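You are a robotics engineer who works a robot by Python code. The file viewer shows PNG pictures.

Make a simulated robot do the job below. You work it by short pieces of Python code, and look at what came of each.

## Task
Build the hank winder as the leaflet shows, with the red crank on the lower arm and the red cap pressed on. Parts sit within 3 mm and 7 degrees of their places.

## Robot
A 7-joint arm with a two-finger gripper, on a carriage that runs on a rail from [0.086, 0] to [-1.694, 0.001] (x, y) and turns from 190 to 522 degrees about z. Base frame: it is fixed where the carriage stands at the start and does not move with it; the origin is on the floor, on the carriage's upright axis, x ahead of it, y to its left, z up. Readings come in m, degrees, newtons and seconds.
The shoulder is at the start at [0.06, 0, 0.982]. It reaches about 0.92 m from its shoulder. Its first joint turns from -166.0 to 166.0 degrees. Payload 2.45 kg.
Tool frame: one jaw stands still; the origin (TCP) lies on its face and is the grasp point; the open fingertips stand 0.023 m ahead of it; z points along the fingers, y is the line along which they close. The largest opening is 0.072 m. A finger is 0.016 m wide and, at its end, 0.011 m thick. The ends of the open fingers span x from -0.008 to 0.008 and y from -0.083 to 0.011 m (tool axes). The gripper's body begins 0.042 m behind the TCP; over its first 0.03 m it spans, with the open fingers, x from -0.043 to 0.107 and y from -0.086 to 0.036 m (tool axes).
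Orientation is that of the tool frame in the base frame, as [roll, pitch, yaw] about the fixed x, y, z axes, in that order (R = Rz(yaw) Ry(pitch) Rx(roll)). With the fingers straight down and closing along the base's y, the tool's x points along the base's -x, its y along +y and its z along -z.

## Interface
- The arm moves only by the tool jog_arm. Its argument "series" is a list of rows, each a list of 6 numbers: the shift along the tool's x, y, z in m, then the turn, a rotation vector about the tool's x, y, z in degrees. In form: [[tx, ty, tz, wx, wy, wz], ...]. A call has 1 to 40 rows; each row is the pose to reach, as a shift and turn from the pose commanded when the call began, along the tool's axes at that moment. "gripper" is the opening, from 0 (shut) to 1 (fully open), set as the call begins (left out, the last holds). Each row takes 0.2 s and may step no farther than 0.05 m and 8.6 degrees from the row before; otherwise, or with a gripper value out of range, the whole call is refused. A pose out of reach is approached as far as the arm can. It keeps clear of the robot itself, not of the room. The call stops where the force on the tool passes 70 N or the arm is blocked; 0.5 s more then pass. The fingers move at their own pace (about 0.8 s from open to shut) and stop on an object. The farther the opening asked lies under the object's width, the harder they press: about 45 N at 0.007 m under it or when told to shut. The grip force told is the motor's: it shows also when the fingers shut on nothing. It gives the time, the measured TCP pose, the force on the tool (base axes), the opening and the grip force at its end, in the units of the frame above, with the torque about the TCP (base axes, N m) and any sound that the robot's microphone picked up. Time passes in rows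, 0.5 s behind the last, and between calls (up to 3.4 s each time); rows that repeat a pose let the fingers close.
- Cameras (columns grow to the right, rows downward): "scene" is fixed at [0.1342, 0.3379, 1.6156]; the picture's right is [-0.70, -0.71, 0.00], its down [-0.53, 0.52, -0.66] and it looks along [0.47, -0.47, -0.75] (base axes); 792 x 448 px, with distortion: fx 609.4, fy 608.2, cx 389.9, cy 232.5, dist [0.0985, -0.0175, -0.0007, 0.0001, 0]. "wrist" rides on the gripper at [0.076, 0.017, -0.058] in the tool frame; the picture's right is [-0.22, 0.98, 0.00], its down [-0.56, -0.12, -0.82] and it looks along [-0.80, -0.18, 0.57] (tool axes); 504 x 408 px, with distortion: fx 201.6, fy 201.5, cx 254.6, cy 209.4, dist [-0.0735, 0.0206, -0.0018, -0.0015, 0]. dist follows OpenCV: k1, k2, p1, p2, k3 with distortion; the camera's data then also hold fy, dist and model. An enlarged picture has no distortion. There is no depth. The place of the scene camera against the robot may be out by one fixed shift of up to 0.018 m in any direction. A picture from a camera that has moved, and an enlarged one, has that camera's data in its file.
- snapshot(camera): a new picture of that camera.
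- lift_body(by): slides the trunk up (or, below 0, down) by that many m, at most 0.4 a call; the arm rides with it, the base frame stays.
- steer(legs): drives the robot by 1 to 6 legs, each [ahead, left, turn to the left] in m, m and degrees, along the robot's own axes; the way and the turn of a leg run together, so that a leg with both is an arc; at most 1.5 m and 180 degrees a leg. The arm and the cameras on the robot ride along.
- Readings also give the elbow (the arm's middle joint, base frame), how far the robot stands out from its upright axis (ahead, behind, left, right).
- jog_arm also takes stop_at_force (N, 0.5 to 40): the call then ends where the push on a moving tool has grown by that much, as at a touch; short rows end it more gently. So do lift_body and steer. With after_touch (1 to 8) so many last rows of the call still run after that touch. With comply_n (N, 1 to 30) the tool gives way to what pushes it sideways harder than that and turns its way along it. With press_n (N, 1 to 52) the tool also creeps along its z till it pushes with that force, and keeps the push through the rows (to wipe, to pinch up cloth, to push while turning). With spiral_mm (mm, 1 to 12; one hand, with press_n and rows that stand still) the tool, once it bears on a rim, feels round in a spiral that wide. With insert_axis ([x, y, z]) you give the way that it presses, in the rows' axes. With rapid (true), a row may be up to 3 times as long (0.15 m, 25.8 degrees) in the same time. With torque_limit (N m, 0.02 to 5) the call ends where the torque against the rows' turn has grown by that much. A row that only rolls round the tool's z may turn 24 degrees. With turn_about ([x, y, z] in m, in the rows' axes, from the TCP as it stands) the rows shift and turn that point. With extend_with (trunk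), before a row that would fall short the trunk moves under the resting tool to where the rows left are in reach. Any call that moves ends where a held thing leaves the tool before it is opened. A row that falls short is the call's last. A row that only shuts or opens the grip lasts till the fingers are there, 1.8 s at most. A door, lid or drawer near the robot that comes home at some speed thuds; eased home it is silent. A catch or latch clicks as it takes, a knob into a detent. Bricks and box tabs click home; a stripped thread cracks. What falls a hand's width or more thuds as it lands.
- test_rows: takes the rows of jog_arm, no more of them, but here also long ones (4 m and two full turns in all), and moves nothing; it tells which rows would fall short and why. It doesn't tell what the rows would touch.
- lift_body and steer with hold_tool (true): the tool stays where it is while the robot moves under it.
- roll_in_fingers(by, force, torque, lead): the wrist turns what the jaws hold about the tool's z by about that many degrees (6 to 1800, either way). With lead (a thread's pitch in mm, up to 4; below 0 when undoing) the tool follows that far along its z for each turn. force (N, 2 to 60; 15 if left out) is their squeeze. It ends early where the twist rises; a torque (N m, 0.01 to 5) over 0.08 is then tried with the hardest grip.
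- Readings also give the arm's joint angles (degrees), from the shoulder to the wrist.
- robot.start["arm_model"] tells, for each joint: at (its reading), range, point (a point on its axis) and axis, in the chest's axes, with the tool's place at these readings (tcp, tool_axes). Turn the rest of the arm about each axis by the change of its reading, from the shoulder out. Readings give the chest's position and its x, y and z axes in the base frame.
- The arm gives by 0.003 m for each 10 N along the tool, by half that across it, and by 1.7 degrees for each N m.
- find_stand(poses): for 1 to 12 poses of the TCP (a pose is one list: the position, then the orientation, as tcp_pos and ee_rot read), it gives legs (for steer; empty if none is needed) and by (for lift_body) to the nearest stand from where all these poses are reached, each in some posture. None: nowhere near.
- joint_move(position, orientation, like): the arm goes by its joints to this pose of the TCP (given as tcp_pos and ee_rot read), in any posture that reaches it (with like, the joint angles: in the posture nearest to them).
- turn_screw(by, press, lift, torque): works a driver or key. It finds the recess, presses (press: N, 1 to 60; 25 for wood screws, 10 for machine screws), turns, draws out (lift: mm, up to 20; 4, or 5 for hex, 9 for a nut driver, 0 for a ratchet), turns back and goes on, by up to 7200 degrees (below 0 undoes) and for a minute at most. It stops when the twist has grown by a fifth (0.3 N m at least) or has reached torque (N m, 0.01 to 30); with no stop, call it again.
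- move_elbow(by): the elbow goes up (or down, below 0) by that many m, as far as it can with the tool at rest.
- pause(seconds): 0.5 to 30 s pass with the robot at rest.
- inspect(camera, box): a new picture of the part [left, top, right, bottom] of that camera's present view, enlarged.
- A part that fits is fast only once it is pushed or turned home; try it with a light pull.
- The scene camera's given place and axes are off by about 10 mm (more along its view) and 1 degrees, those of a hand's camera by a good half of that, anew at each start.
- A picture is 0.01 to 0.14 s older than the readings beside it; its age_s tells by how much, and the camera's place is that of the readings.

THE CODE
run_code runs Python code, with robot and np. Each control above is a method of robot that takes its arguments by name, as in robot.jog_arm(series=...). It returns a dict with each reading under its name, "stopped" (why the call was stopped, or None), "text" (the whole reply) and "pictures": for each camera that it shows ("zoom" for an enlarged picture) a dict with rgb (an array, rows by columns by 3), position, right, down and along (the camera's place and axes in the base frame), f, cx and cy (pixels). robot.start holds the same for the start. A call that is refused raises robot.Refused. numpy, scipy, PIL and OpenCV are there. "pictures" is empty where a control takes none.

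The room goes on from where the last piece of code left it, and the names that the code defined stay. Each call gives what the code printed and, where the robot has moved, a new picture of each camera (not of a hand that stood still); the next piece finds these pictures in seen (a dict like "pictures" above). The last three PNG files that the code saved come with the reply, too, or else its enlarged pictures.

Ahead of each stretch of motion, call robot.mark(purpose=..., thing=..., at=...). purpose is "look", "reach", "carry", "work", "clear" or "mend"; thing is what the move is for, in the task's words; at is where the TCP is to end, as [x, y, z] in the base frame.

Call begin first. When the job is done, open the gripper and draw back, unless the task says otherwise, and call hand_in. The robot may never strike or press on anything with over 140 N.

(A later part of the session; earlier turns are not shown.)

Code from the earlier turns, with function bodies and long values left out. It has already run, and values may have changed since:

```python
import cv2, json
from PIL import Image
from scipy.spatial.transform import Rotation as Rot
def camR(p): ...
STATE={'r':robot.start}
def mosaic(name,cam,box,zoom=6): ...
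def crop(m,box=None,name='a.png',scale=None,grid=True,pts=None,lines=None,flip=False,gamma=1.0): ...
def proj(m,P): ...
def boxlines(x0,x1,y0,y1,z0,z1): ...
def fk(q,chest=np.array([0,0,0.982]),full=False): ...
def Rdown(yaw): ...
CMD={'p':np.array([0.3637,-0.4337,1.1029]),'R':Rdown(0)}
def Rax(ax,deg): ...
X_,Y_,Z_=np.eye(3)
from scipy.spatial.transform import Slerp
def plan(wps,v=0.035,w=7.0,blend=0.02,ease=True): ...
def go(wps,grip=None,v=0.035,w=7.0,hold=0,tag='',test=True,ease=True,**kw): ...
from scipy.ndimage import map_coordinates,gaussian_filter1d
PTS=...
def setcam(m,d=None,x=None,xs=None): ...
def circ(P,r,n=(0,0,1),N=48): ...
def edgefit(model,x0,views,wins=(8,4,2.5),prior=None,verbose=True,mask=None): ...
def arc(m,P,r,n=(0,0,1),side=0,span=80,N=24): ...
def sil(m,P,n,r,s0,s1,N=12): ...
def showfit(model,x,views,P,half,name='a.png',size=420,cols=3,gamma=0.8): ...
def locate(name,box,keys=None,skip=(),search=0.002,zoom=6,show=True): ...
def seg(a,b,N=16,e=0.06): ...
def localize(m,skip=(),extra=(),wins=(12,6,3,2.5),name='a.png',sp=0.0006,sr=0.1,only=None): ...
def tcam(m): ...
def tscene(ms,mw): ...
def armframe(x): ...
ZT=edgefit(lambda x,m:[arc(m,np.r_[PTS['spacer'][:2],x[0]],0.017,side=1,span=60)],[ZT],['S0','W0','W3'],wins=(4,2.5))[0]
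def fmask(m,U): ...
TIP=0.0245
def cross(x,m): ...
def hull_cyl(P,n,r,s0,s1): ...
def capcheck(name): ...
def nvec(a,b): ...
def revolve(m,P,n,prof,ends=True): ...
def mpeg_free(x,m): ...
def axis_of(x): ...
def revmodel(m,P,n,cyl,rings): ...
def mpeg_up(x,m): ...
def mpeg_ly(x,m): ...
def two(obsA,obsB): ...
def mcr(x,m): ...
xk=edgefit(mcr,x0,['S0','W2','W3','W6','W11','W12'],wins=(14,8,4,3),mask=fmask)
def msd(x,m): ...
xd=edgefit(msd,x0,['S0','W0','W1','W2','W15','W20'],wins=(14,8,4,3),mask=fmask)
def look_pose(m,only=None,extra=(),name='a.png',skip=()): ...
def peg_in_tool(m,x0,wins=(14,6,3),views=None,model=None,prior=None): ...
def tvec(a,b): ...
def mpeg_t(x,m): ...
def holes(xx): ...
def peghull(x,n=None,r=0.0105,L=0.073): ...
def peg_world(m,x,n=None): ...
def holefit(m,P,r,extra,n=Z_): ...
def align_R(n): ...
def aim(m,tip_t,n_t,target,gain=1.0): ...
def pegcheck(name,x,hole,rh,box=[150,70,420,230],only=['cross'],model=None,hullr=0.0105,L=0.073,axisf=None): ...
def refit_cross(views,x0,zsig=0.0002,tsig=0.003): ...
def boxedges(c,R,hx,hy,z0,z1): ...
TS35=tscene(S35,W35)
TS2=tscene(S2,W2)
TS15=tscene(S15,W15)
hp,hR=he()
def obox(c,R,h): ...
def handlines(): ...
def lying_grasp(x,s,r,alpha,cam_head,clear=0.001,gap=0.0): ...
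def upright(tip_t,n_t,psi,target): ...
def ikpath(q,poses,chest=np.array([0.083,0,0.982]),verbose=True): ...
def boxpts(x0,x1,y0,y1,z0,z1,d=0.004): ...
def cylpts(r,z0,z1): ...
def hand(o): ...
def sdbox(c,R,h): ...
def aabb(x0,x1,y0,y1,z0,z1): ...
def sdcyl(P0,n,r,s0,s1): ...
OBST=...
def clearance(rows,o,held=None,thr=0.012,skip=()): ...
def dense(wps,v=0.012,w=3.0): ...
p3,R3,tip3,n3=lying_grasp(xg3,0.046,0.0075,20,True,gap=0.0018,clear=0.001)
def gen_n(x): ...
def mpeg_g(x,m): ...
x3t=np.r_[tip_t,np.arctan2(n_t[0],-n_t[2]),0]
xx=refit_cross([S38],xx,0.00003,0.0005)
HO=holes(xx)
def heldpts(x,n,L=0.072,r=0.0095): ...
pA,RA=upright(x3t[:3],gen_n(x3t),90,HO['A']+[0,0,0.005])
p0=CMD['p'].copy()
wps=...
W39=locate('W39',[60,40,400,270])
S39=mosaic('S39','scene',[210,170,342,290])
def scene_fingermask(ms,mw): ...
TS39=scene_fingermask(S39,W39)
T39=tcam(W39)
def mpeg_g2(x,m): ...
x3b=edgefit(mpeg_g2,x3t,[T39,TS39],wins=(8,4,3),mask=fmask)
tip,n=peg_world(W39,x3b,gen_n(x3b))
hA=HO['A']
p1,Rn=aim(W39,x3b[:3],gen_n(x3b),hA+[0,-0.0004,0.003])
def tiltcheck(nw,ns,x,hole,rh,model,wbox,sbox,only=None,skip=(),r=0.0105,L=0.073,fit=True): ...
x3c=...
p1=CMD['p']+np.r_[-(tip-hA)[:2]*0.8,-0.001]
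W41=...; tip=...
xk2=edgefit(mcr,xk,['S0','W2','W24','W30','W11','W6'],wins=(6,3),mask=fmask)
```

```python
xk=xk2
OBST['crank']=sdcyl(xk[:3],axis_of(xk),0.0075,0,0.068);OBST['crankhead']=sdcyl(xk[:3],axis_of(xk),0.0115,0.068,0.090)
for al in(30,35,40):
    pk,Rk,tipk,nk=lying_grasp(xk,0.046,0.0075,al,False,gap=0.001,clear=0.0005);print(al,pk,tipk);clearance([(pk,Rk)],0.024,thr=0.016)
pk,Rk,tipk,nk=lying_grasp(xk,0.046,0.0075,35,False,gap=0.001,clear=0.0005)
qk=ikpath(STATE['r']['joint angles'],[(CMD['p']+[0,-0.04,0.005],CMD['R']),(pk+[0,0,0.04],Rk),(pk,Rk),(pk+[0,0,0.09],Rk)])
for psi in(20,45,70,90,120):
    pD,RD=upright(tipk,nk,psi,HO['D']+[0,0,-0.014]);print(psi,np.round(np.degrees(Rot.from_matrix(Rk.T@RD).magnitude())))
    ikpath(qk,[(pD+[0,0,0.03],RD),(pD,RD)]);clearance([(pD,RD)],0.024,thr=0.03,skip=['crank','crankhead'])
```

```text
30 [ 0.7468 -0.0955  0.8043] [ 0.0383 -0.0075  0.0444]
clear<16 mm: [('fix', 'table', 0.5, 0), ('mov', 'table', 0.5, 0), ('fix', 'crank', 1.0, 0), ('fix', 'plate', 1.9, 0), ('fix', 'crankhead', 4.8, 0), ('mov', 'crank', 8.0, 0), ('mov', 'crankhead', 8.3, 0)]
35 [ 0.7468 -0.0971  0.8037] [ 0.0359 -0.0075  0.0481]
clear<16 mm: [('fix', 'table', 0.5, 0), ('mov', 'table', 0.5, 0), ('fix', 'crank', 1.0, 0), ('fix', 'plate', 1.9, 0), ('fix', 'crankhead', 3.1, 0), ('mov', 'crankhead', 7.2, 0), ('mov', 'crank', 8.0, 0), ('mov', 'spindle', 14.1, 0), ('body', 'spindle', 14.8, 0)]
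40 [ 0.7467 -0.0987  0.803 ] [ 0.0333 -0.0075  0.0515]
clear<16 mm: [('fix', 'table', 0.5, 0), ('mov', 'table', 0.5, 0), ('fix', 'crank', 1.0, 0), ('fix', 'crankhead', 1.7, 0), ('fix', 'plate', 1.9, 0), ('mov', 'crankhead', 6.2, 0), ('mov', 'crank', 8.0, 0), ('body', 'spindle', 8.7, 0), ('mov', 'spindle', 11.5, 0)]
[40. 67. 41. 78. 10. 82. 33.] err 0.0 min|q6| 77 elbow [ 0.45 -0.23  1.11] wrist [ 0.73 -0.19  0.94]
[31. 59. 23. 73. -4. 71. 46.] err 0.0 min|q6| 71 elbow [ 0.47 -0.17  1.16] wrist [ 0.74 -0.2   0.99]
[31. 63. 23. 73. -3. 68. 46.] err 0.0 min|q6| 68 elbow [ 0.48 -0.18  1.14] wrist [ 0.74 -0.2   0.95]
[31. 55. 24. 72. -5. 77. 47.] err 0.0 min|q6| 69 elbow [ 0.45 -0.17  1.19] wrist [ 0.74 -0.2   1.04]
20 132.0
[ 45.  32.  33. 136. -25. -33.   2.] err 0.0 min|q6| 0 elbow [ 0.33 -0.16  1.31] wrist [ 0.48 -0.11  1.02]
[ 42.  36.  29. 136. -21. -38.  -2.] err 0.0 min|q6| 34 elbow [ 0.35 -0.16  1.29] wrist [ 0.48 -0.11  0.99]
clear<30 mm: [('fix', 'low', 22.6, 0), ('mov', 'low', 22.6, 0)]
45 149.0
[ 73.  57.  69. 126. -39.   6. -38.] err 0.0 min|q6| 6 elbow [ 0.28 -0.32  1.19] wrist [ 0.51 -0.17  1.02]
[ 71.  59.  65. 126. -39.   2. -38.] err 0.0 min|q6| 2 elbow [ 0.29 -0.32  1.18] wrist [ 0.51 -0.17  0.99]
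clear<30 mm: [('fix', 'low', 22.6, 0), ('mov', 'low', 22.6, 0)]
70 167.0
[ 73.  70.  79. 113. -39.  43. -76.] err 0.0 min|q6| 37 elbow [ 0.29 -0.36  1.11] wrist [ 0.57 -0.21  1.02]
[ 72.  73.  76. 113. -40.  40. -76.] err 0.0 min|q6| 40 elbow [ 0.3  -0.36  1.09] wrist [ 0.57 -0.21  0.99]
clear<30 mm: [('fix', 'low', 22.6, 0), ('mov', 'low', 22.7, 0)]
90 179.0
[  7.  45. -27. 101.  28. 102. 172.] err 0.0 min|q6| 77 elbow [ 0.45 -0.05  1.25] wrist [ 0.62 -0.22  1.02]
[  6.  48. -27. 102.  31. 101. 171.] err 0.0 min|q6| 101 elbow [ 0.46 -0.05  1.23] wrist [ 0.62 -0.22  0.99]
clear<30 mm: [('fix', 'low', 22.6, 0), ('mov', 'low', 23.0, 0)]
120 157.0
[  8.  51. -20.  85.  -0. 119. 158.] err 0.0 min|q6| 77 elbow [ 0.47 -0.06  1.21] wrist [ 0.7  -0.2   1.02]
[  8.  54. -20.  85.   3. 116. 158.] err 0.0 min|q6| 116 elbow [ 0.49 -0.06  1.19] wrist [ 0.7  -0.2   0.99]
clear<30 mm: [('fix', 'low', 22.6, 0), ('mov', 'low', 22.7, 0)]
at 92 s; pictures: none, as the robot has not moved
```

```python
def simrows(q,rows,chest=np.array([0.083,0,0.982])):
    qs=[np.array(q,float)]
    for a in rows: qs.append(ikpath(qs[-1],[a],chest,False))
    qs=np.array(qs);err=max(np.linalg.norm(fk(qq,chest)[0]-a[0]) for qq,a in zip(qs[1:],rows))
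    d=np.abs(np.diff(qs,axis=0));print(len(rows),'rows; end',np.round(qs[-1]),'max step',np.round(d.max(0)),'travel',np.round(d.sum(0)),'err %.1f'%(err*1e3));return qs
def plan_from(p,R,wps,**k):
    s=(CMD['p'],CMD['R']);CMD['p'],CMD['R']=p,R
    try: return plan(wps,**k)
    finally: CMD['p'],CMD['R']=s
pk,Rk,tipk,nk=lying_grasp(xk,0.045,0.0075,33,False,gap=0.001,clear=0.0005)
qk=ikpath(STATE['r']['joint angles'],[(CMD['p']+[0,-0.04,0.005],CMD['R']),(pk+[0,0,0.04],Rk),(pk,Rk)],verbose=False)
for psi in(-10,0,10,130,150):
    pD,RD=upright(tipk,nk,psi,HO['D']+[0,0,0.005]);Rm=Slerp([0,1],Rot.from_matrix([Rk,RD]))
    w=[(pk+[0,0,0.04],Rk,0.018),(pk+[-0.015,0,0.095],Rm(0.08).as_matrix()),(pD+[0.0,-0.015,0.022],Rm(0.95).as_matrix()),(pD+[0,0,0.008],RD,0.018),(pD,RD,0.008)]
    print(psi);rows=plan_from(pk,Rk,w);simrows(qk,rows)
    clearance(rows[2:],0.015,held=heldpts(np.r_[tipk],nk,0.09,0.0115),thr=0.025,skip=['crank','crankhead','table'])
print('spindle')
qg=np.array([-14.,40,0,100,-12,45,70])
for cam_head,al,psis in((True,20,(-90,-60,165,180)),(False,40,(0,-45,147,180))):
    ps,Rs,tips,ns=lying_grasp(xd,0.046,0.0115,al,cam_head,gap=0.001,clear=0.001)
    clearance([(ps,Rs)],0.033,thr=0.015,skip=['crank','crankhead','guide'])
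    qs_=ikpath(qg,[(np.array([0.65,0.1,0.95]),Rdown(-90)),(ps+[0,0,0.1],Rs),(ps,Rs)])
    for psi in psis:
        pS,RS=upright(tips,ns,psi,PTS['sph']+[0,0,-0.014]);print(cam_head,psi,np.round(np.degrees(Rot.from_matrix(Rs.T@RS).magnitude())))
        ikpath(qs_,[(ps+[0,0,0.17],Rs),(pS+[0,0,0.14],RS),(pS,RS)][1:]);clearance([(pS,RS)],0.033,thr=0.02)
```

```text
-10
22 rows; end [-22.  33. -32. 140.   4. -51.  37.] max step [ 9.  5. 10.  4.  6.  9.  4.] travel [ 52.  43.  56.  67.  44. 125.  29.] err 0.0
clear<25 mm: [('held', 'low', 5.0, 19), ('cam', 'pegC', 15.2, 14), ('cam', 'up', 20.3, 19), ('held', 'spindle', 22.0, 0)]
0
23 rows; end [  3.  30.  -8. 141.  -1. -52.  22.] max step [5. 5. 6. 4. 5. 8. 4.] travel [ 28.  42.  34.  67.  32. 126.  29.] err 0.0
clear<25 mm: [('held', 'low', 5.0, 20), ('held', 'spindle', 21.6, 0)]
10
24 rows; end [ 26.  31.  14. 139. -10. -47.   9.] max step [3. 5. 2. 4. 4. 8. 4.] travel [ 14.  40.  21.  66.  21. 121.  38.] err 0.0
clear<25 mm: [('held', 'low', 5.0, 21), ('held', 'spindle', 21.2, 0)]
130
27 rows; end [  7.  55. -20.  79. -10. 126. 148.] max step [2. 4. 3. 1. 3. 4. 6.] travel [ 23.  18.  42.   9.  16.  62. 101.] err 0.0
clear<25 mm: [('held', 'low', 5.0, 24), ('held', 'spindle', 21.7, 0)]
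150
25 rows; end [  4.  58. -18.  72. -28. 135. 133.] max step [2. 4. 3. 1. 2. 4. 6.] travel [25. 22. 40.  9. 31. 71. 86.] err 0.0
clear<25 mm: [('held', 'low', 5.0, 22), ('held', 'spindle', 21.9, 0)]
spindle
clear<15 mm: [('cam', 'low', -7.4, 0), ('fix', 'table', 1.0, 0), ('mov', 'table', 1.0, 0), ('fix', 'spindle', 1.0, 0), ('mov', 'spindle', 9.0, 0), ('fix', 'plate', 14.8, 0)]
[-16.  31.  -6.  99. -11.  59.  82.] err 0.0 min|q6| 46 elbow [0.38 0.06 1.31] wrist [0.65 0.1  1.13]
[ 11.  38.   1.  96. -27.  32.  30.] err 0.0 min|q6| 32 elbow [ 0.42 -0.05  1.28] wrist [ 0.67 -0.09  1.08]
[  8.  48.  -3.  98. -26.  19.  38.] err 0.0 min|q6| 19 elbow [ 0.47 -0.05  1.22] wrist [ 0.67 -0.09  0.98]
True -90 140.0
[-49.  54. -13.  72. -87. 130. -92.] err 0.0 min|q6| 20 elbow [0.38 0.26 1.19] wrist [0.61 0.42 1.04]
[-45.  67.  -6.  71. -82. 121. -74.] err 0.0 min|q6| 121 elbow [0.42 0.27 1.11] wrist [0.61 0.42 0.9 ]
clear<20 mm: []
True -60 161.0
[-55.  44. -13.  96. -87.  94. -71.] err 0.0 min|q6| 20 elbow [0.33 0.25 1.25] wrist [0.52 0.39 1.04]
[-52.  58.  -9.  95. -87.  88. -55.] err 0.0 min|q6| 88 elbow [0.37 0.28 1.16] wrist [0.52 0.39 0.9 ]
clear<20 mm: [('body', 'base', 16.7, 0)]
True 165 91.0
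[ -3.  70.  43.  47. -72. 164. -28.] err 30.8 min|q6| 22 elbow [0.53 0.04 1.1 ] wrist [0.81 0.2  1.04]
[ -4.  80.  37.  47. -52. 148. -13.] err 0.0 min|q6| 148 elbow [0.55 0.05 1.02] wrist [0.81 0.2  0.9 ]
clear<20 mm: [('mov', 'socket', 18.9, 0)]
True 180 94.0
[-164.  -59. -147.   59.  -61. -164.  172.] err 178.7 min|q6| 22 elbow [ 0.5  -0.08  1.16] wrist [ 0.81 -0.02  1.08]
[-164.  -61. -147.   66. -135. -125.  172.] err 210.6 min|q6| 125 elbow [ 0.51 -0.08  1.15] wrist [ 0.8  -0.01  1.03]
clear<20 mm: []
clear<15 mm: [('fix', 'table', 1.0, 0), ('mov', 'table', 1.0, 0), ('fix', 'spindle', 1.0, 0), ('mov', 'spindle', 9.0, 0), ('body', 'low', 10.2, 0), ('mov', 'plate', 12.4, 0)]
[-16.  31.  -6.  99. -11.  59.  82.] err 0.0 min|q6| 46 elbow [0.38 0.06 1.31] wrist [0.65 0.1  1.13]
[ -4.  36. -18. 112.  58.  -7. 149.] err 0.0 min|q6| 0 elbow [0.41 0.01 1.29] wrist [ 0.61 -0.08  1.04]
[ 10.  47.   0. 112.  49. -26. 164.] err 0.0 min|q6| 10 elbow [ 0.46 -0.06  1.23] wrist [ 0.61 -0.08  0.94]
False 0 157.0
[  5.  35.  56. 121.  91. -65. 172.] err 0.2 min|q6| 23 elbow [0.4  0.01 1.3 ] wrist [0.47 0.25 1.1 ]
[  12.  116.  107.  124.   94. -164.  -29.] err 0.1 min|q6| 54 elbow [ 0.51 -0.04  0.82] wrist [0.47 0.25 0.96]
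clear<20 mm: [('cam', 'table', 9.6, 0)]
False -45 171.0
[-83.  54. -67.  99. -12.  46.  67.] err 0.0 min|q6| 1 elbow [0.22 0.33 1.21] wrist [0.53 0.35 1.1 ]
[-80.  67. -59. 102.  -3.  33.  78.] err 0.0 min|q6| 33 elbow [0.24 0.37 1.12] wrist [0.53 0.35 0.96]
clear<20 mm: []
False 147 90.0
[-26.  49. -23.  73.  -3. 132. 162.] err 0.0 min|q6| 0 elbow [0.45 0.13 1.22] wrist [0.75 0.15 1.1 ]
[-28.  62. -26.  77.  11. 117. 160.] err 0.0 min|q6| 117 elbow [0.48 0.16 1.15] wrist [0.75 0.15 0.96]
clear<20 mm: [('cam', 'table', 9.6, 0), ('cam', 'base', 18.8, 0)]
False 180 94.0
[-24.  57. -10.  55. -51. 163. 123.] err 0.0 min|q6| 0 elbow [0.47 0.14 1.17] wrist [0.78 0.23 1.1 ]
[-31.  69. -26.  58. -21. 138. 132.] err 0.0 min|q6| 138 elbow [0.49 0.18 1.1 ] wrist [0.78 0.23 0.96]
clear<20 mm: [('cam', 'table', 9.6, 0), ('cam', 'plate', 14.1, 0)]
at 92 s; pictures: none, as the robot has not moved
```

```python
def lying_grasp2(x,s,r,alpha,rho,cam_head,clear=0.001,gap=0.0):
    p,R,_,_=lying_grasp(x,s,r,alpha,cam_head,clear,gap);a=axis_of(x);G=x[:3]+s*a
    R=Rax(a,rho)@R
    tips=np.array([(sx*0.008,y,TIP) for sx in(-1,1) for y in(r+gap,r+gap+0.008,-r-0.008,-r-0.016)])
    low=(tips@R.T)[:,2].min()   # with the grip point at the tool origin
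    dz=(G[2]+low-ZT-clear)/(-R[2,2])  # how far the fingers may advance
    p=G-R@np.array([0,-r-gap,-dz])
    return p,R,(x[:3]-(p-gap*R[:,1]))@R,a@R
OB2=dict(OBST)
for k in('crank','crankhead','guide'): OBST.pop(k)
OBST['crankD']=sdcyl(HO['D'],Z_,0.0075,0,0.055);OBST['crankDh']=sdcyl(HO['D'],Z_,0.0115,0.054,0.077)
OBST['guideS']=aabb(0.614,0.638,0.164,0.174,0.80,0.868)
for s_,al,rho in((0.046,3,0),(0.044,8,12),(0.044,8,-12),(0.046,10,15),(0.046,10,-15),(0.042,12,15),(0.040,5,0)):
    ps,Rs,tips,ns=lying_grasp2(xd,s_,0.0115,al,rho,True,gap=0.001,clear=0.001)
    print(s_,al,rho,'grip z',round(float((tips+s_*ns)[2]*1e3),1));clearance([(ps+[0,0,h_],Rs) for h_ in(0,0.01,0.02,0.03,0.05)],0.033,thr=0.02,skip=['spindle','table'])
    pS,RS=upright(tips,ns,-45,PTS['sph']+[0,0,-0.014]);clearance([(pS,RS)],0.033,thr=0.025)
OBST=OB2
```

```text
0.046 3 0 grip z 14.7
clear<20 mm: [('cam', 'crankDh', 0.7, 0), ('cam', 'crankD', 4.7, 0), ('cam', 'low', 11.6, 0), ('mov', 'cradle', 15.9, 0), ('fix', 'plate', 16.0, 0)]
clear<25 mm: [('body', 'base', -0.4, 0), ('wrist', 'table', 7.5, 0), ('body', 'table', 9.8, 0), ('fix', 'base', 23.2, 0), ('mov', 'base', 23.2, 0)]
0.044 8 12 grip z 19.5
clear<20 mm: [('cam', 'low', 4.0, 0), ('cam', 'crankDh', 4.1, 4), ('cam', 'crankD', 7.9, 0), ('fix', 'plate', 15.0, 0), ('mov', 'cradle', 17.8, 0)]
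clear<25 mm: [('body', 'base', 5.8, 0), ('body', 'table', 14.1, 0), ('wrist', 'table', 20.1, 0), ('fix', 'base', 21.1, 0), ('mov', 'base', 21.1, 0)]
0.044 8 -12 grip z 21.0
clear<20 mm: [('cam', 'crankDh', -6.3, 1), ('cam', 'crankD', -1.8, 0), ('cam', 'low', 9.8, 0), ('mov', 'cradle', 15.7, 0), ('fix', 'plate', 17.4, 0)]
clear<25 mm: [('body', 'base', 7.2, 0), ('body', 'table', 14.3, 0), ('wrist', 'table', 20.8, 0), ('fix', 'base', 21.3, 0), ('mov', 'base', 21.3, 0)]
0.046 10 15 grip z 20.8
clear<20 mm: [('cam', 'low', 0.6, 0), ('cam', 'crankDh', 3.7, 4), ('cam', 'crankD', 6.7, 1), ('fix', 'plate', 16.8, 0)]
clear<25 mm: [('body', 'base', 8.7, 0), ('body', 'table', 18.7, 0), ('fix', 'base', 23.2, 0), ('mov', 'base', 23.2, 0)]
0.046 10 -15 grip z 22.7
clear<20 mm: [('cam', 'crankDh', -10.1, 2), ('cam', 'crankD', -6.4, 0), ('cam', 'low', 7.4, 0), ('mov', 'cradle', 16.8, 0)]
clear<25 mm: [('body', 'base', 10.6, 0), ('body', 'table', 19.1, 0), ('fix', 'base', 23.5, 0), ('mov', 'base', 23.5, 0)]
0.042 12 15 grip z 21.1
clear<20 mm: [('cam', 'low', 1.9, 0), ('cam', 'crankDh', 4.3, 4), ('cam', 'crankD', 7.3, 1), ('fix', 'plate', 13.3, 0)]
clear<25 mm: [('body', 'base', 9.7, 0), ('body', 'table', 17.3, 0), ('fix', 'base', 19.2, 0), ('mov', 'base', 19.2, 0)]
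0.04 5 0 grip z 15.0
clear<20 mm: [('cam', 'crankDh', 3.3, 1), ('cam', 'crankD', 7.3, 0), ('cam', 'low', 8.7, 0), ('fix', 'plate', 10.7, 0), ('mov', 'cradle', 13.6, 0)]
clear<25 mm: [('body', 'base', 0.1, 0), ('body', 'table', 6.0, 0), ('wrist', 'table', 7.1, 0), ('fix', 'base', 16.9, 0), ('mov', 'base', 16.9, 0)]
at 92 s; pictures: none, as the robot has not moved
```

```python
S41b=mosaic('S41b','scene',[230,125,362,235]);setcam(S41b);TS41=tscene(S41b,W41)
from scipy.spatial import ConvexHull
CORN=np.array([(a,b,c) for a in(-1,1) for b in(-1,1) for c in(-1,1)])
def cubepts(x): return x[:3]+(CORN*x[3:6])@(Rot.from_rotvec(x[6:9]).as_matrix()@hR).T
def mcube(x,m):
    P=cubepts(x)
    if 'hull' not in m: m['hull']=ConvexHull(proj(m,P)).vertices
    h=m['hull'];return [seg(P[h[i]],P[h[(i+1)%len(h)]],8,0.25) for i in range(len(h))]
vs=[TS2,TS15,TS35,TS41]
for m in vs: m.pop('hull',None);m.pop('M',None)
xcu=edgefit(mcube,[0.088,0.018,-0.069,0.012,0.012,0.012,0,0,0],vs,wins=(14,8,4),prior=lambda x:x[6:]/0.05)
for m in vs: m.pop('hull',None)
xcu=edgefit(mcube,xcu,vs,wins=(6,3),prior=lambda x:x[6:]/0.05)
showfit(mcube,xcu,vs,xcu[:3],0.035,size=400,cols=2)
print(cubepts(xcu).min(0),cubepts(xcu).max(0))
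crop(TS41,name='b.png',lines=[proj(TS41,circ([0,0,z],r_)) for z,r_ in((-.08,.036),(-.125,.038),(-.18,0.055))])
```

```text
S41b 2 tiles (659, 797, 3)
x mm [  86.89   18.83  -71.68   11.22   11.1    11.02 -130.69  -34.52  120.79] +- [ 0.07  0.07  0.07  0.1   0.09  0.11 14.13  8.64 13.42] [('S2', 48, 1.04), ('S15', 47, 0.53), ('S35', 41, 1.5), ('S41b', 48, 0.71)]
x mm [  86.86   18.78  -71.61   11.21   11.1    11.   -136.79  -36.65  130.4 ] +- [ 0.08  0.07  0.08  0.11  0.09  0.12 15.4   9.34 14.52] [('S2', 48, 0.85), ('S15', 47, 0.57), ('S35', 41, 1.5), ('S41b', 48, 0.65)]
[ 0.0688  0.0028 -0.0885] [ 0.1049  0.0348 -0.0547]
at 92 s; pictures: a.png, b.png
```

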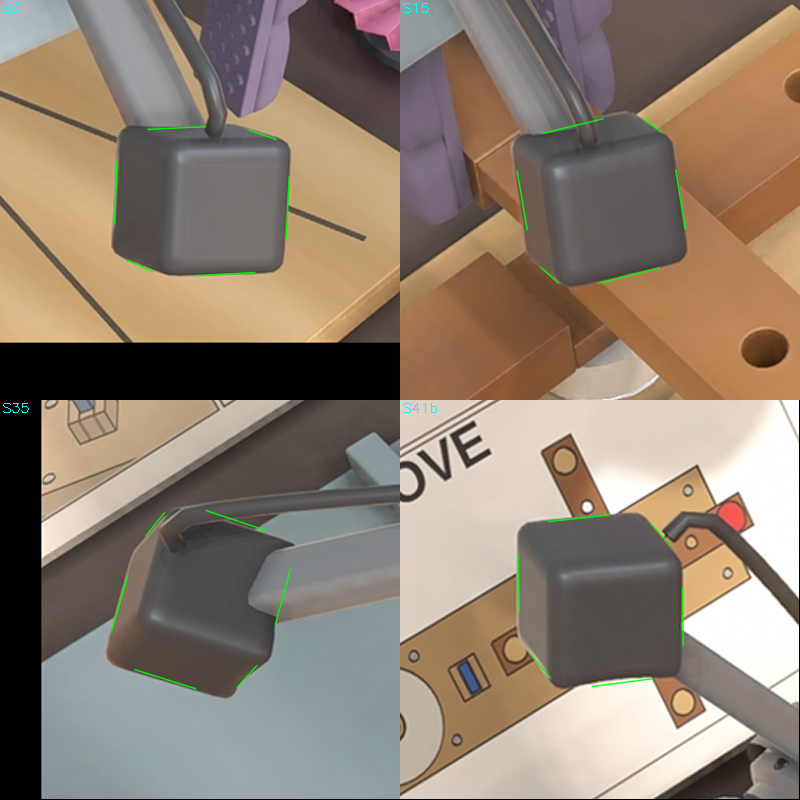

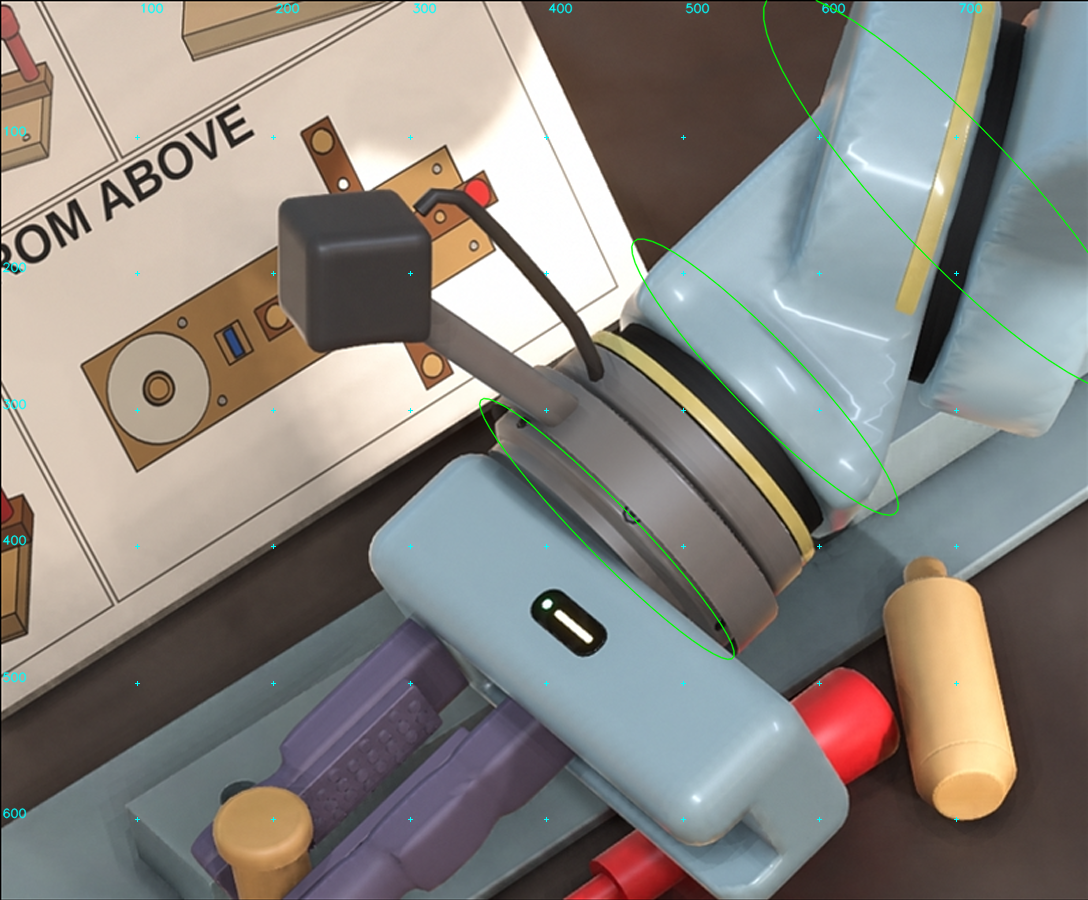

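```python
_hand=hand
CAMPTS=np.vstack([xcu[:3]+boxpts(-.012,.012,-.012,.012,-.012,.012,0.003)@(Rot.from_rotvec(xcu[6:9]).as_matrix()@hR).T]+[np.array([0.033,0.006,-0.09])*(1-t)+np.array([0.08,0.018,-0.072])*t+boxpts(-.002,.002,-.008,.008,-.006,.006) for t in np.linspace(0,1,10)])
def hand(o):
    H=_hand(o);H['cam']=CAMPTS;return H
OB2=dict(OBST)
for k in('crank','crankhead','guide'): OBST.pop(k)
OBST['crankD']=sdcyl(HO['D'],Z_,0.0075,0,0.055);OBST['crankDh']=sdcyl(HO['D'],Z_,0.0115,0.054,0.077)
OBST['guideS']=aabb(0.614,0.638,0.164,0.174,0.80,0.868)
for s_,al,rho in((0.042,3,0),(0.040,6,0),(0.040,8,8),(0.038,10,8),(0.036,12,8),(0.036,10,0)):
    ps,Rs,tips,ns=lying_grasp2(xd,s_,0.0115,al,rho,True,gap=0.001,clear=0.001)
    ah=axis_of(xd)
    print(s_,al,rho,'grip z',round(float((tips+s_*ns)[2]*1e3),1));clearance([(ps+[0,0,h_]-ah*h_*0.4,Rs) for h_ in(0,0.01,0.02,0.03,0.05)],0.033,thr=0.02,skip=['spindle','table'])
    for psi in(-25,-45):
        pS,RS=upright(tips,ns,psi,PTS['sph']+[0,0,-0.011]);clearance([(pS,RS)],0.033,thr=0.02)
OBST=OB2
```

```text
0.042 3 0 grip z 14.7
clear<20 mm: [('fix', 'plate', 12.1, 1), ('mov', 'cradle', 14.2, 0), ('cam', 'crankD', 14.6, 0), ('cam', 'crankDh', 17.2, 1)]
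clear<20 mm: [('wrist', 'table', -0.8, 0), ('body', 'base', 5.4, 0), ('body', 'table', 8.8, 0)]
clear<20 mm: [('body', 'base', -0.6, 0), ('wrist', 'table', 6.5, 0), ('body', 'table', 8.8, 0)]
0.04 6 0 grip z 15.1
clear<20 mm: [('fix', 'plate', 10.6, 0), ('cam', 'crankD', 13.1, 0), ('mov', 'cradle', 13.6, 0), ('cam', 'crankDh', 16.8, 0)]
clear<20 mm: [('wrist', 'table', 4.9, 0), ('body', 'base', 7.2, 0), ('body', 'table', 10.2, 0), ('fix', 'base', 19.8, 0), ('mov', 'base', 19.8, 0)]
clear<20 mm: [('body', 'base', 0.8, 0), ('body', 'table', 10.2, 0), ('wrist', 'table', 12.4, 0), ('fix', 'base', 19.8, 0), ('mov', 'base', 19.8, 0)]
0.04 8 8 grip z 18.2
clear<20 mm: [('fix', 'plate', 11.2, 0), ('mov', 'cradle', 14.6, 0), ('cam', 'crankD', 18.4, 0)]
clear<20 mm: [('wrist', 'table', 11.0, 0), ('body', 'base', 11.1, 0), ('body', 'table', 12.9, 0), ('fix', 'base', 19.9, 0), ('mov', 'base', 19.9, 0)]
clear<20 mm: [('body', 'base', 4.5, 0), ('body', 'table', 12.9, 0), ('wrist', 'table', 18.6, 0), ('fix', 'base', 19.9, 0), ('mov', 'base', 19.9, 0)]
0.038 10 8 grip z 18.4
clear<20 mm: [('fix', 'plate', 9.4, 0), ('mov', 'cradle', 14.8, 0), ('cam', 'crankD', 17.7, 0), ('cam', 'low', 19.8, 0), ('cam', 'crankDh', 19.9, 1)]
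clear<20 mm: [('body', 'base', 12.2, 0), ('body', 'table', 13.3, 0), ('wrist', 'table', 14.5, 0), ('fix', 'base', 17.8, 0), ('mov', 'base', 17.8, 0)]
clear<20 mm: [('body', 'base', 5.7, 0), ('body', 'table', 13.3, 0), ('fix', 'base', 17.8, 0), ('mov', 'base', 17.8, 0)]
0.036 12 8 grip z 18.7
clear<20 mm: [('fix', 'plate', 7.6, 0), ('mov', 'cradle', 14.8, 0), ('cam', 'low', 16.2, 0), ('cam', 'crankD', 17.1, 0)]
clear<20 mm: [('body', 'base', 13.2, 0), ('body', 'table', 13.8, 0), ('fix', 'base', 15.7, 0), ('mov', 'base', 15.7, 0), ('wrist', 'table', 18.1, 0)]
clear<20 mm: [('body', 'base', 6.8, 0), ('body', 'table', 13.8, 0), ('fix', 'base', 15.7, 0), ('mov', 'base', 15.7, 0)]
0.036 10 0 grip z 15.6
clear<20 mm: [('fix', 'plate', 6.8, 0), ('cam', 'crankD', 12.6, 0), ('mov', 'cradle', 13.4, 0), ('cam', 'crankDh', 17.4, 1), ('cam', 'low', 19.5, 0)]
clear<20 mm: [('body', 'base', 9.3, 0), ('body', 'table', 10.8, 0), ('wrist', 'table', 11.5, 0), ('fix', 'base', 15.3, 0), ('mov', 'base', 15.3, 0)]
clear<20 mm: [('body', 'base', 2.6, 0), ('body', 'table', 10.8, 0), ('fix', 'base', 15.3, 0), ('mov', 'base', 15.3, 0), ('wrist', 'table', 18.9, 0)]
at 92 s; pictures: none, as the robot has not moved
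```

```python
p0=CMD['p'].copy();R0=CMD['R'].copy()
robot.mark(purpose='clear',thing='peg',at=list(p0+[0,-0.04,0.004]))
r=go([(p0+[0,0,-0.001],R0)],tag='down 1',ease=False)
r=go([(p0+R0[:,1]*0.002+[0,0,-0.001],R0)],grip=0.345,tag='open')
pk,Rk,tipk,nk=lying_grasp(xk,0.045,0.0075,33,False,gap=0.0014,clear=0.0005)
hk=pk+[0,0,0.026]
wps=[(p0+R0[:,1]*0.0035+[0,-0.03,0.0],R0,0.02),(hk+[0,-0.004,0.02],Rk),(hk,Rk,0.012)]
clearance(dense(wps)[2:],0.025,thr=0.015)
robot.mark(purpose='reach',thing='red crank',at=list(pk))
r=go(wps,hold=1,tag='hover crank')
W42=locate('W42',[100,60,420,290])
localize(W42,only=['crank','rack4','rack5','rack2','cross','screwA'])
print('grip point in tool',(xk[:3]+0.045*axis_of(xk)-W42['tp'])@W42['tR']*1e3,axis_of(xk)@W42['tR'])
```

```text
down 1 t 92.8 tcp [0.7284, 0.0175, 0.8734] rot [179.8, -72.0, 89.9] meas-cmd mm [-0.2 -1.3 -1.4] deg [ 0.03 -0.2  -0.29] 
  F [-0.4, -0.4, -0.4] T [-0.03, -0.01, -0.02] open 0.0136 grip 44.7 q [37.6, 67.4, 41.7, 81.0, 14.5, 75.3, 34.3] chest [0.0834, 0.0001, 0.9829] stopped None
  extra {"joints allow a turn about the tool's z of": [210.0, -260.0]}
open t 93.5 tcp [0.7299, 0.0177, 0.8748] rot [179.9, -72.1, 89.8] meas-cmd mm [-0.7 -1.1  0. ] deg [ 0.13 -0.17 -0.3 ] 
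  F [0.2, -0.2, -0.4] T [0.01, 0.0, -0.03] open 0.0241 grip 0.2 q [37.5, 67.5, 41.6, 80.6, 14.4, 75.5, 34.4] chest [0.0834, 0.0001, 0.9829] stopped None
  extra {"joints allow a turn about the tool's z of": [210.0, -260.0]}
clear<15 mm: [('fix', 'crank', 11.7, 15), ('fix', 'pegA', 14.3, 0)]
hover crank t 96.1 tcp [0.7465, -0.0962, 0.8292] rot [-180.0, -33.0, 88.7] meas-cmd mm [-0.7 -0.7 -0.8] deg [0.   0.   0.25] 
  F [0.4, -0.7, -0.2] T [0.04, -0.03, -0.01] open 0.0241 grip 0.0 q [29.6, 59.6, 22.2, 73.6, -4.2, 69.1, 47.1] chest [0.083, 0.0, 0.98] stopped None
  extra {"joints allow a turn about the tool's z of": [210.0, -250.0]}
W42 20 tiles (1473, 2042, 3)
x mm [ 0.96 -0.38  0.48 -2.69 -1.58 -0.05] +- [0.08 0.08 0.08 1.84 1.54 0.59] [('W42', 100, 0.56)]
W42 tool [ 0.7481 -0.0967  0.8299] vis-cmd mm [ 0.93 -1.24 -0.02] deg [-0.12 -0.08  0.22]
grip point in tool [-13.0075  -9.88    41.7821] [-0.8039 -0.0037 -0.5947]
at 97 s; pictures: scene, wrist, a.png
```

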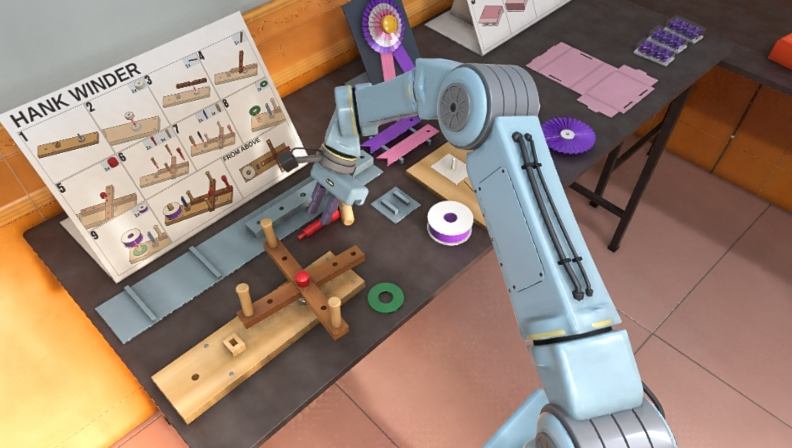

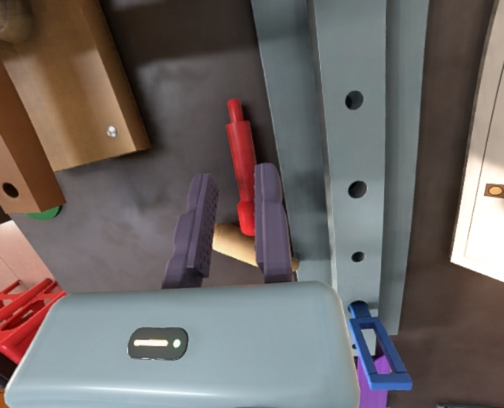

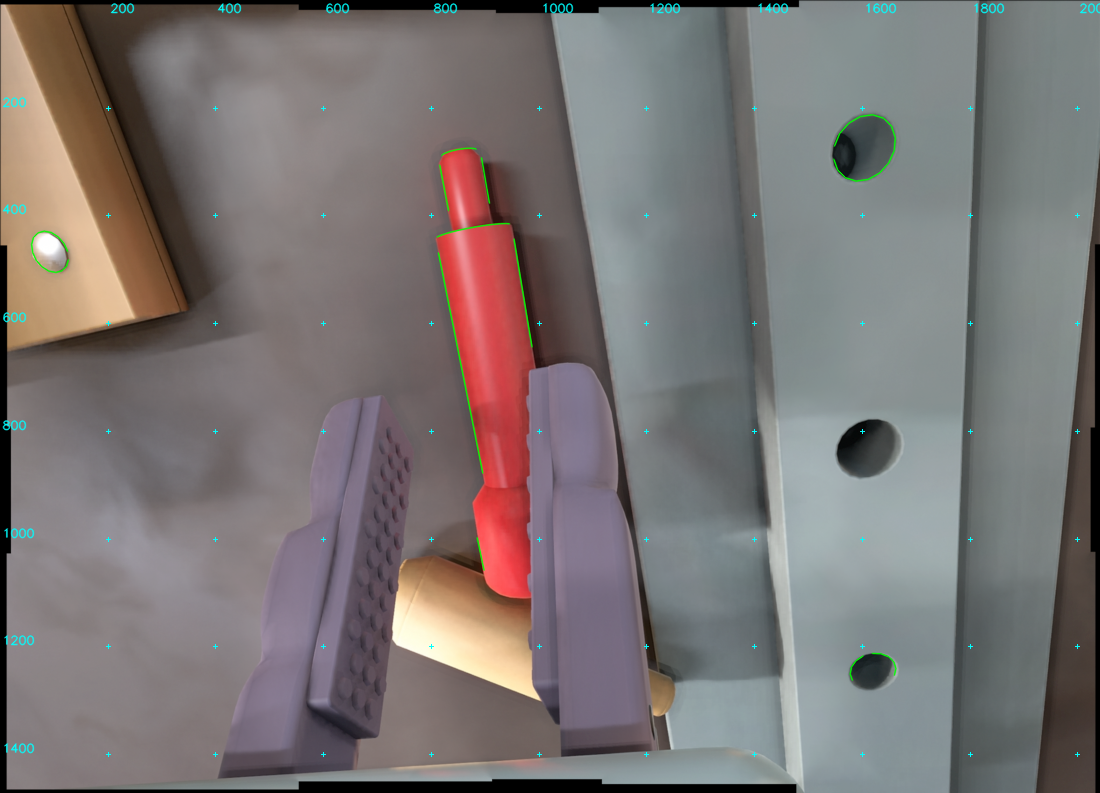

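```python
S42=mosaic('S42','scene',[225,205,385,350]);setcam(S42)
best=[]
for dth in np.arange(-14,0,1.0):
    x=xx.copy();x[[3,9]]+=np.radians(dth);U=proj(S42,np.vstack(cross(x,S42)))
    g=np.linalg.norm(np.stack([cv2.Sobel(cv2.GaussianBlur(S42['rgb'].astype(np.float32),(0,0),2),-1,a,b) for a,b in((1,0),(0,1))],-1).reshape(*S42['rgb'].shape[:2],-1),axis=-1)
    best.append((map_coordinates(g,[U[:,1],U[:,0]],order=1).mean(),dth))
dth=max(best)[1];print(dth);x=xx.copy();x[[3,9]]+=np.radians(dth)
xx=refit_cross([S42],x,0.00003,0.0005);HO=holes(xx)
Ls=cross(xx,S42)
for k in 'ABC':
    xq=edgefit(mpeg_up,np.r_[HO[k]-[0,0,0.014],0,0],[S42],wins=(8,4,3),prior=lambda x:(x[:2]-HO[k][:2])/0.0002,verbose=False);print(k,(xq[:3]-HO[k])*1e3,np.degrees(xq[3:]));Ls+=mpeg_up(xq,S42)[2:-1]
crop(S42,name='a.png',lines=[proj(S42,l) for l in Ls])
```

```text
S42 6 tiles (868, 964, 3)
-2.0
low [ -0.47   0.2  834.2 ] [87.94  0.   -0.  ] up [ -0.41  -0.22 834.2 ] [178.07  -0.     0.  ]
A [ -0.0791  -0.1703 -13.1935] [ 1.3258 -0.0087]
B [  0.0205   0.0265 -15.1891] [1.8801 1.513 ]
C [ -0.2154  -0.3262 -12.6884] [-0.3102  0.6421]
at 100 s; pictures: a.png
```

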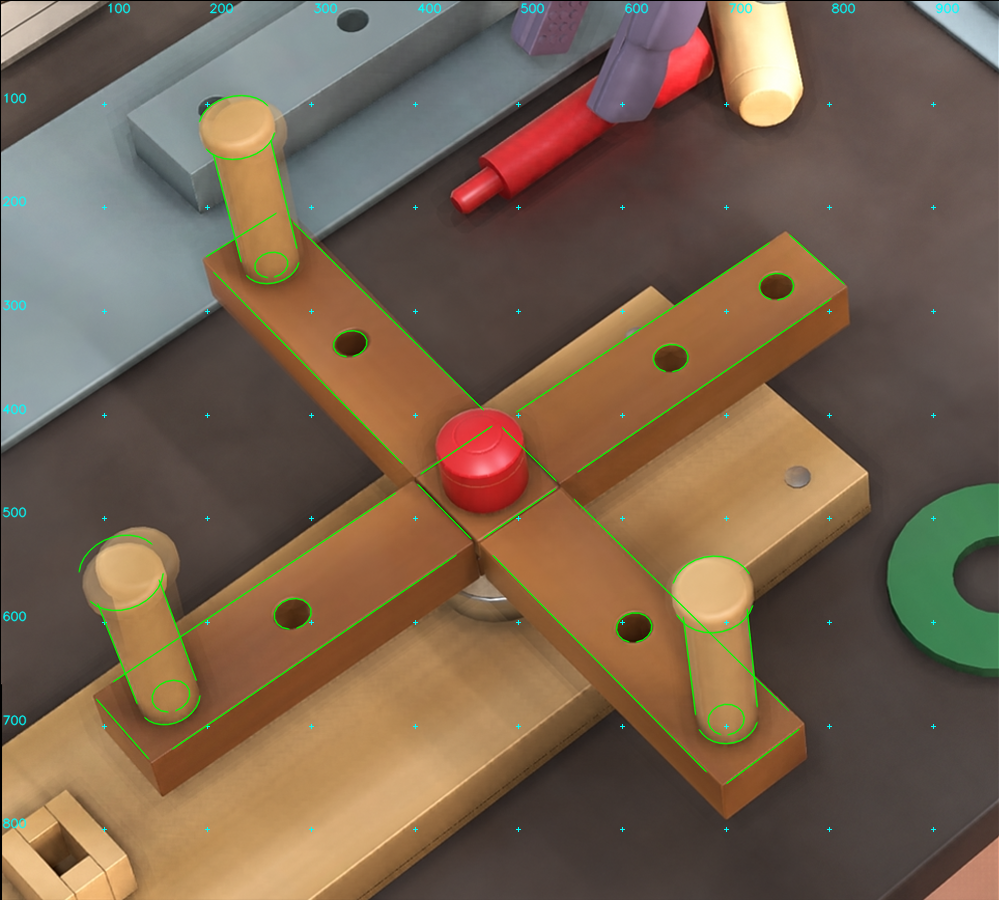

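```python
ims=[]
for i in range(6):
    r_=robot.inspect(camera='scene',box=[210,205,390,350]);p=r_['pictures']['zoom'];ims.append(p['rgb'][:,100:700]);print(r_['text'].replace('\n',' '),p['age_s'])
Image.fromarray(np.vstack([np.hstack(ims[:2]),np.hstack(ims[2:4]),np.hstack(ims[4:])])).save('a.png')
print([float(np.abs(ims[i].astype(int)-ims[i+1]).mean()) for i in range(5)])
```

```text
3.09 times; it has an f, cx and cy of its own 0.13
3.09 times; it has an f, cx and cy of its own 0.116
3.09 times; it has an f, cx and cy of its own 0.113
3.09 times; it has an f, cx and cy of its own 0.119
3.09 times; it has an f, cx and cy of its own 0.116
3.09 times; it has an f, cx and cy of its own 0.122
[2.214197116579667, 2.1370196370867514, 2.630129256773552, 2.044415858811832, 2.529553815560527]
at 104 s; pictures: a.png
```

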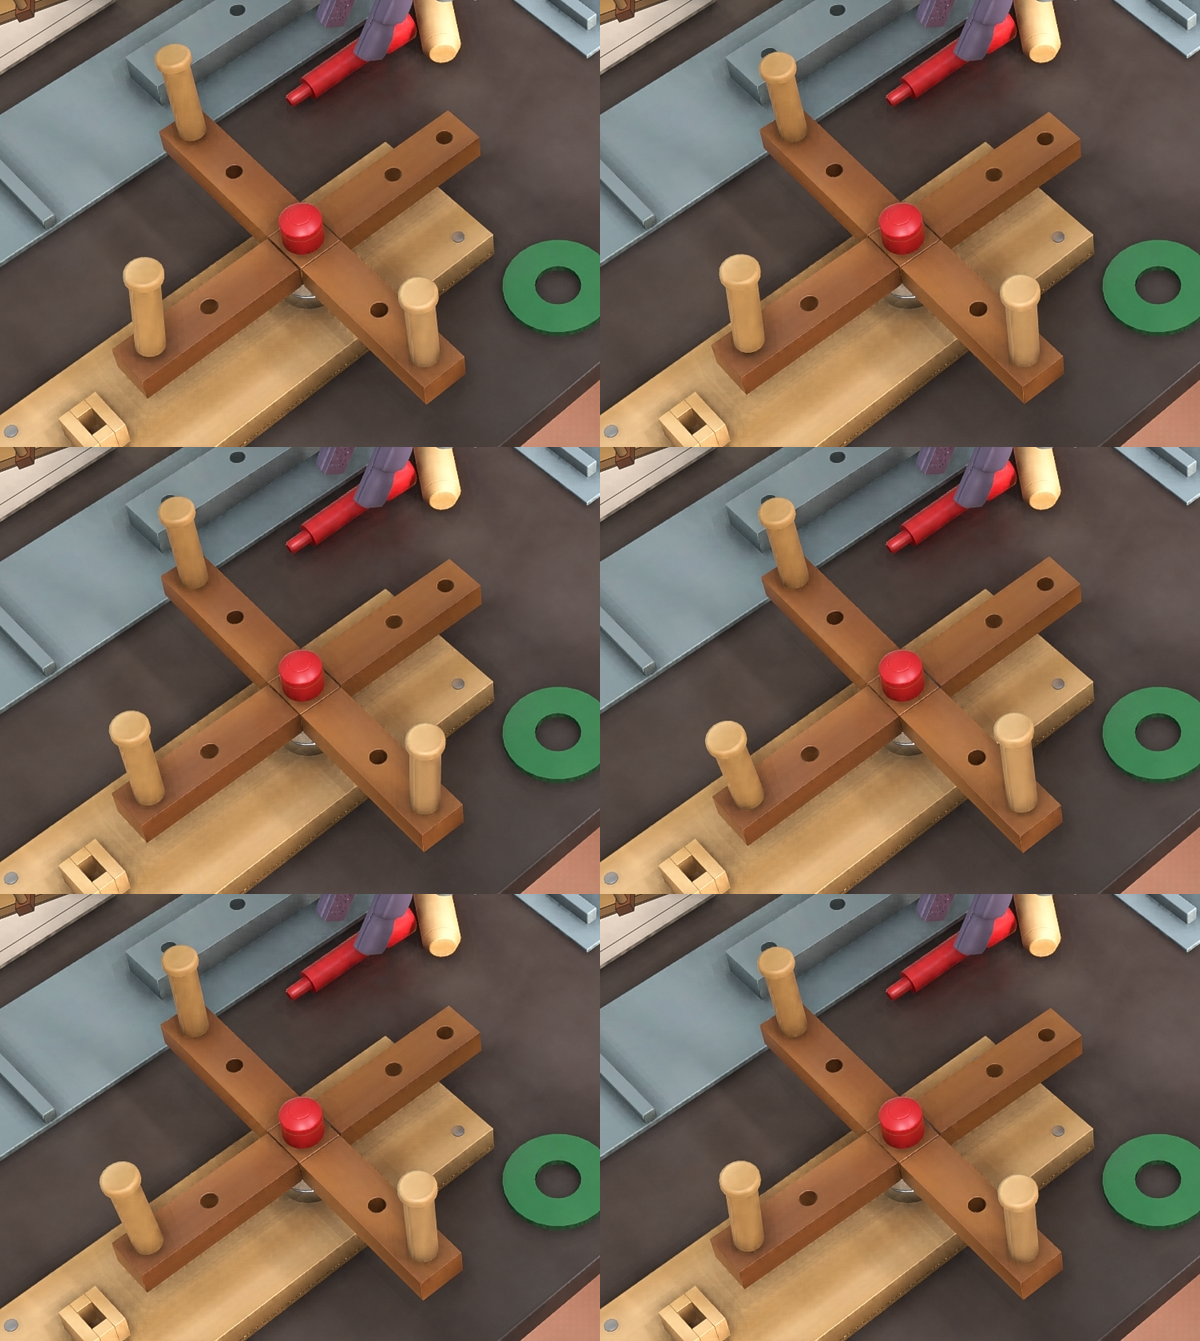

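```python
def zoomview(box,name='Z'):
    p=robot.inspect(camera='scene',box=box)['pictures']['zoom']
    m=dict(name=name,cam='scene',rgb=p['rgb'],f=p['f'],cx=p['cx'],cy=p['cy'],pos=np.array(p['position']),R=camR(p));setcam(m);return m
def wobble(n=4,box=[210,205,390,350]):
    ims=[zoomview(box) for i in range(n)]
    A=np.array([cv2.GaussianBlur(m['rgb'],(0,0),1.2) for m in ims]).astype(float);D=(A.max(0)-A.min(0)).max(-1)
    print('changed px',int((D>25).sum()));return ims,D
r=robot.pause(seconds=8);print(r['t'],r.get('heard'))
ims,D=wobble()
Image.fromarray(np.vstack([ims[-1]['rgb'],np.repeat(np.clip(D*3,0,255).astype(np.uint8)[...,None],3,-1)])).save('a.png')
```

```text
113.3 None
changed px 0
at 113 s; pictures: scene, wrist, a.png
```

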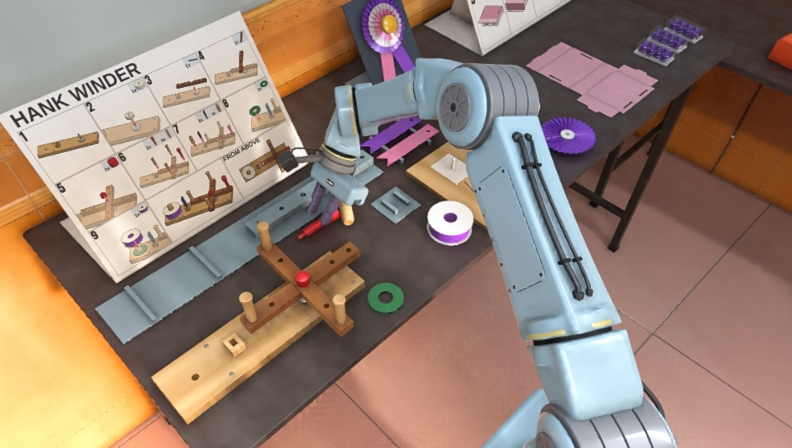

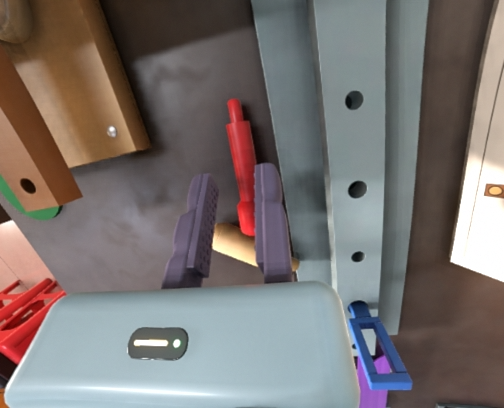

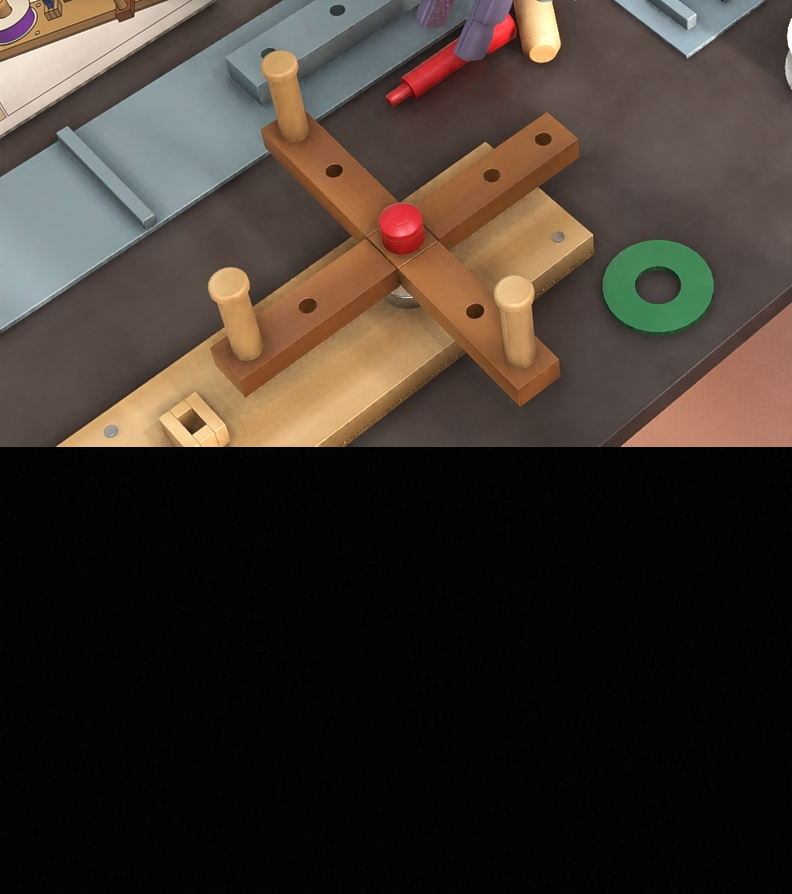

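```python
def measure_cross(name,pegs='ABC',box=[225,205,385,350],show='b.png',rng=8):
    global xx,HO
    S=mosaic(name,'scene',box);setcam(S)
    g=np.linalg.norm(np.stack([cv2.Sobel(cv2.GaussianBlur(S['rgb'].astype(np.float32),(0,0),2),-1,a,b) for a,b in((1,0),(0,1))],-1).reshape(*S['rgb'].shape[:2],-1),axis=-1);best=[]
    for dth in np.arange(-rng,rng,0.5):
        x=xx.copy();x[[3,9]]+=np.radians(dth);U=proj(S,np.vstack(cross(x,S)));best.append((map_coordinates(g,[U[:,1],U[:,0]],order=1).mean(),dth))
    x=xx.copy();x[[3,9]]+=np.radians(max(best)[1])
    xx=refit_cross([S],x,0.0001,0.01);HO=holes(xx);Ls=cross(xx,S)
    for k in pegs:
        xq=edgefit(mpeg_up,np.r_[HO[k]-[0,0,0.014],0,0],[S],wins=(8,4,3),prior=lambda x:(x[:2]-HO[k][:2])/0.0003,verbose=False);print(k,np.round((xq[:3]-HO[k])*1e3,2),np.round(np.degrees(xq[3:]),1));Ls+=mpeg_up(xq,S)[2:-1]
    if show: crop(S,name=show,lines=[proj(S,l) for l in Ls])
    for k in 'ABC': OBST['peg'+k]=sdcyl(HO[k],Z_,0.0105,0,0.058)
    for k,x in(('low',xx[:6]),('up',xx[6:])):
        c,R=armframe(x);OBST[k]=sdbox(c-0.008*R[:,2],R,np.array([0.11,0.013,0.008]))
    return S
S43=measure_cross('S43')
OFF=W42['tp']-CMD['p']
pk,Rk,tipk,nk=lying_grasp(xk,0.045,0.0075,33,False,gap=0.0013,clear=0.001)
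r=go([(pk-OFF+[0,0,0.012],Rk)],tag='down',stop_at_force=3)
W44=locate('W44',[100,60,420,260])
localize(W44,only=['crank','rack4','rack5','rack2','screwA'])
print('grip point in tool',(xk[:3]+0.045*axis_of(xk)-W44['tp'])@W44['tR']*1e3)
```

```text
S43 6 tiles (868, 964, 3)
low [  0.4    0.48 834.2 ] [89.4  -0.04 -0.06] up [  0.33   0.56 834.2 ] [178.13  -0.11   0.09]
A [  0.01  -0.02 -13.96] [-0.   0.1]
B [  0.09   0.15 -14.05] [0.  0.1]
C [-0.04 -0.14 -8.69] [-2.3  1.7]
down t 114.4 tcp [0.7453, -0.0964, 0.8168] rot [-180.0, -33.0, 88.7] meas-cmd mm [-0.9 -1.8  0.3] deg [ 0.   -0.    0.25] 
  F [0.4, -0.9, 0.0] T [-0.01, 0.02, 0.0] open 0.0241 grip 0.2 q [29.6, 60.7, 22.1, 74.0, -3.6, 67.5, 47.0] chest [0.083, 0.0, 0.98] stopped None
  extra {"joints allow a turn about the tool's z of": [210.0, -250.0]}
W44 20 tiles (1282, 2042, 3)
x mm [ 0.19  0.56 -0.31 -0.51 -1.6  -0.35] +- [0.07 0.06 0.13 2.2  1.84 0.81] [('W44', 80, 0.29)]
W44 tool [ 0.7467 -0.0957  0.8162] vis-cmd mm [ 0.53 -1.17 -0.28] deg [ 0.02 -0.11  0.23]
grip point in tool [-6.414  -8.4111 29.7081]
at 114 s; pictures: scene, wrist, b.png, a.png
```

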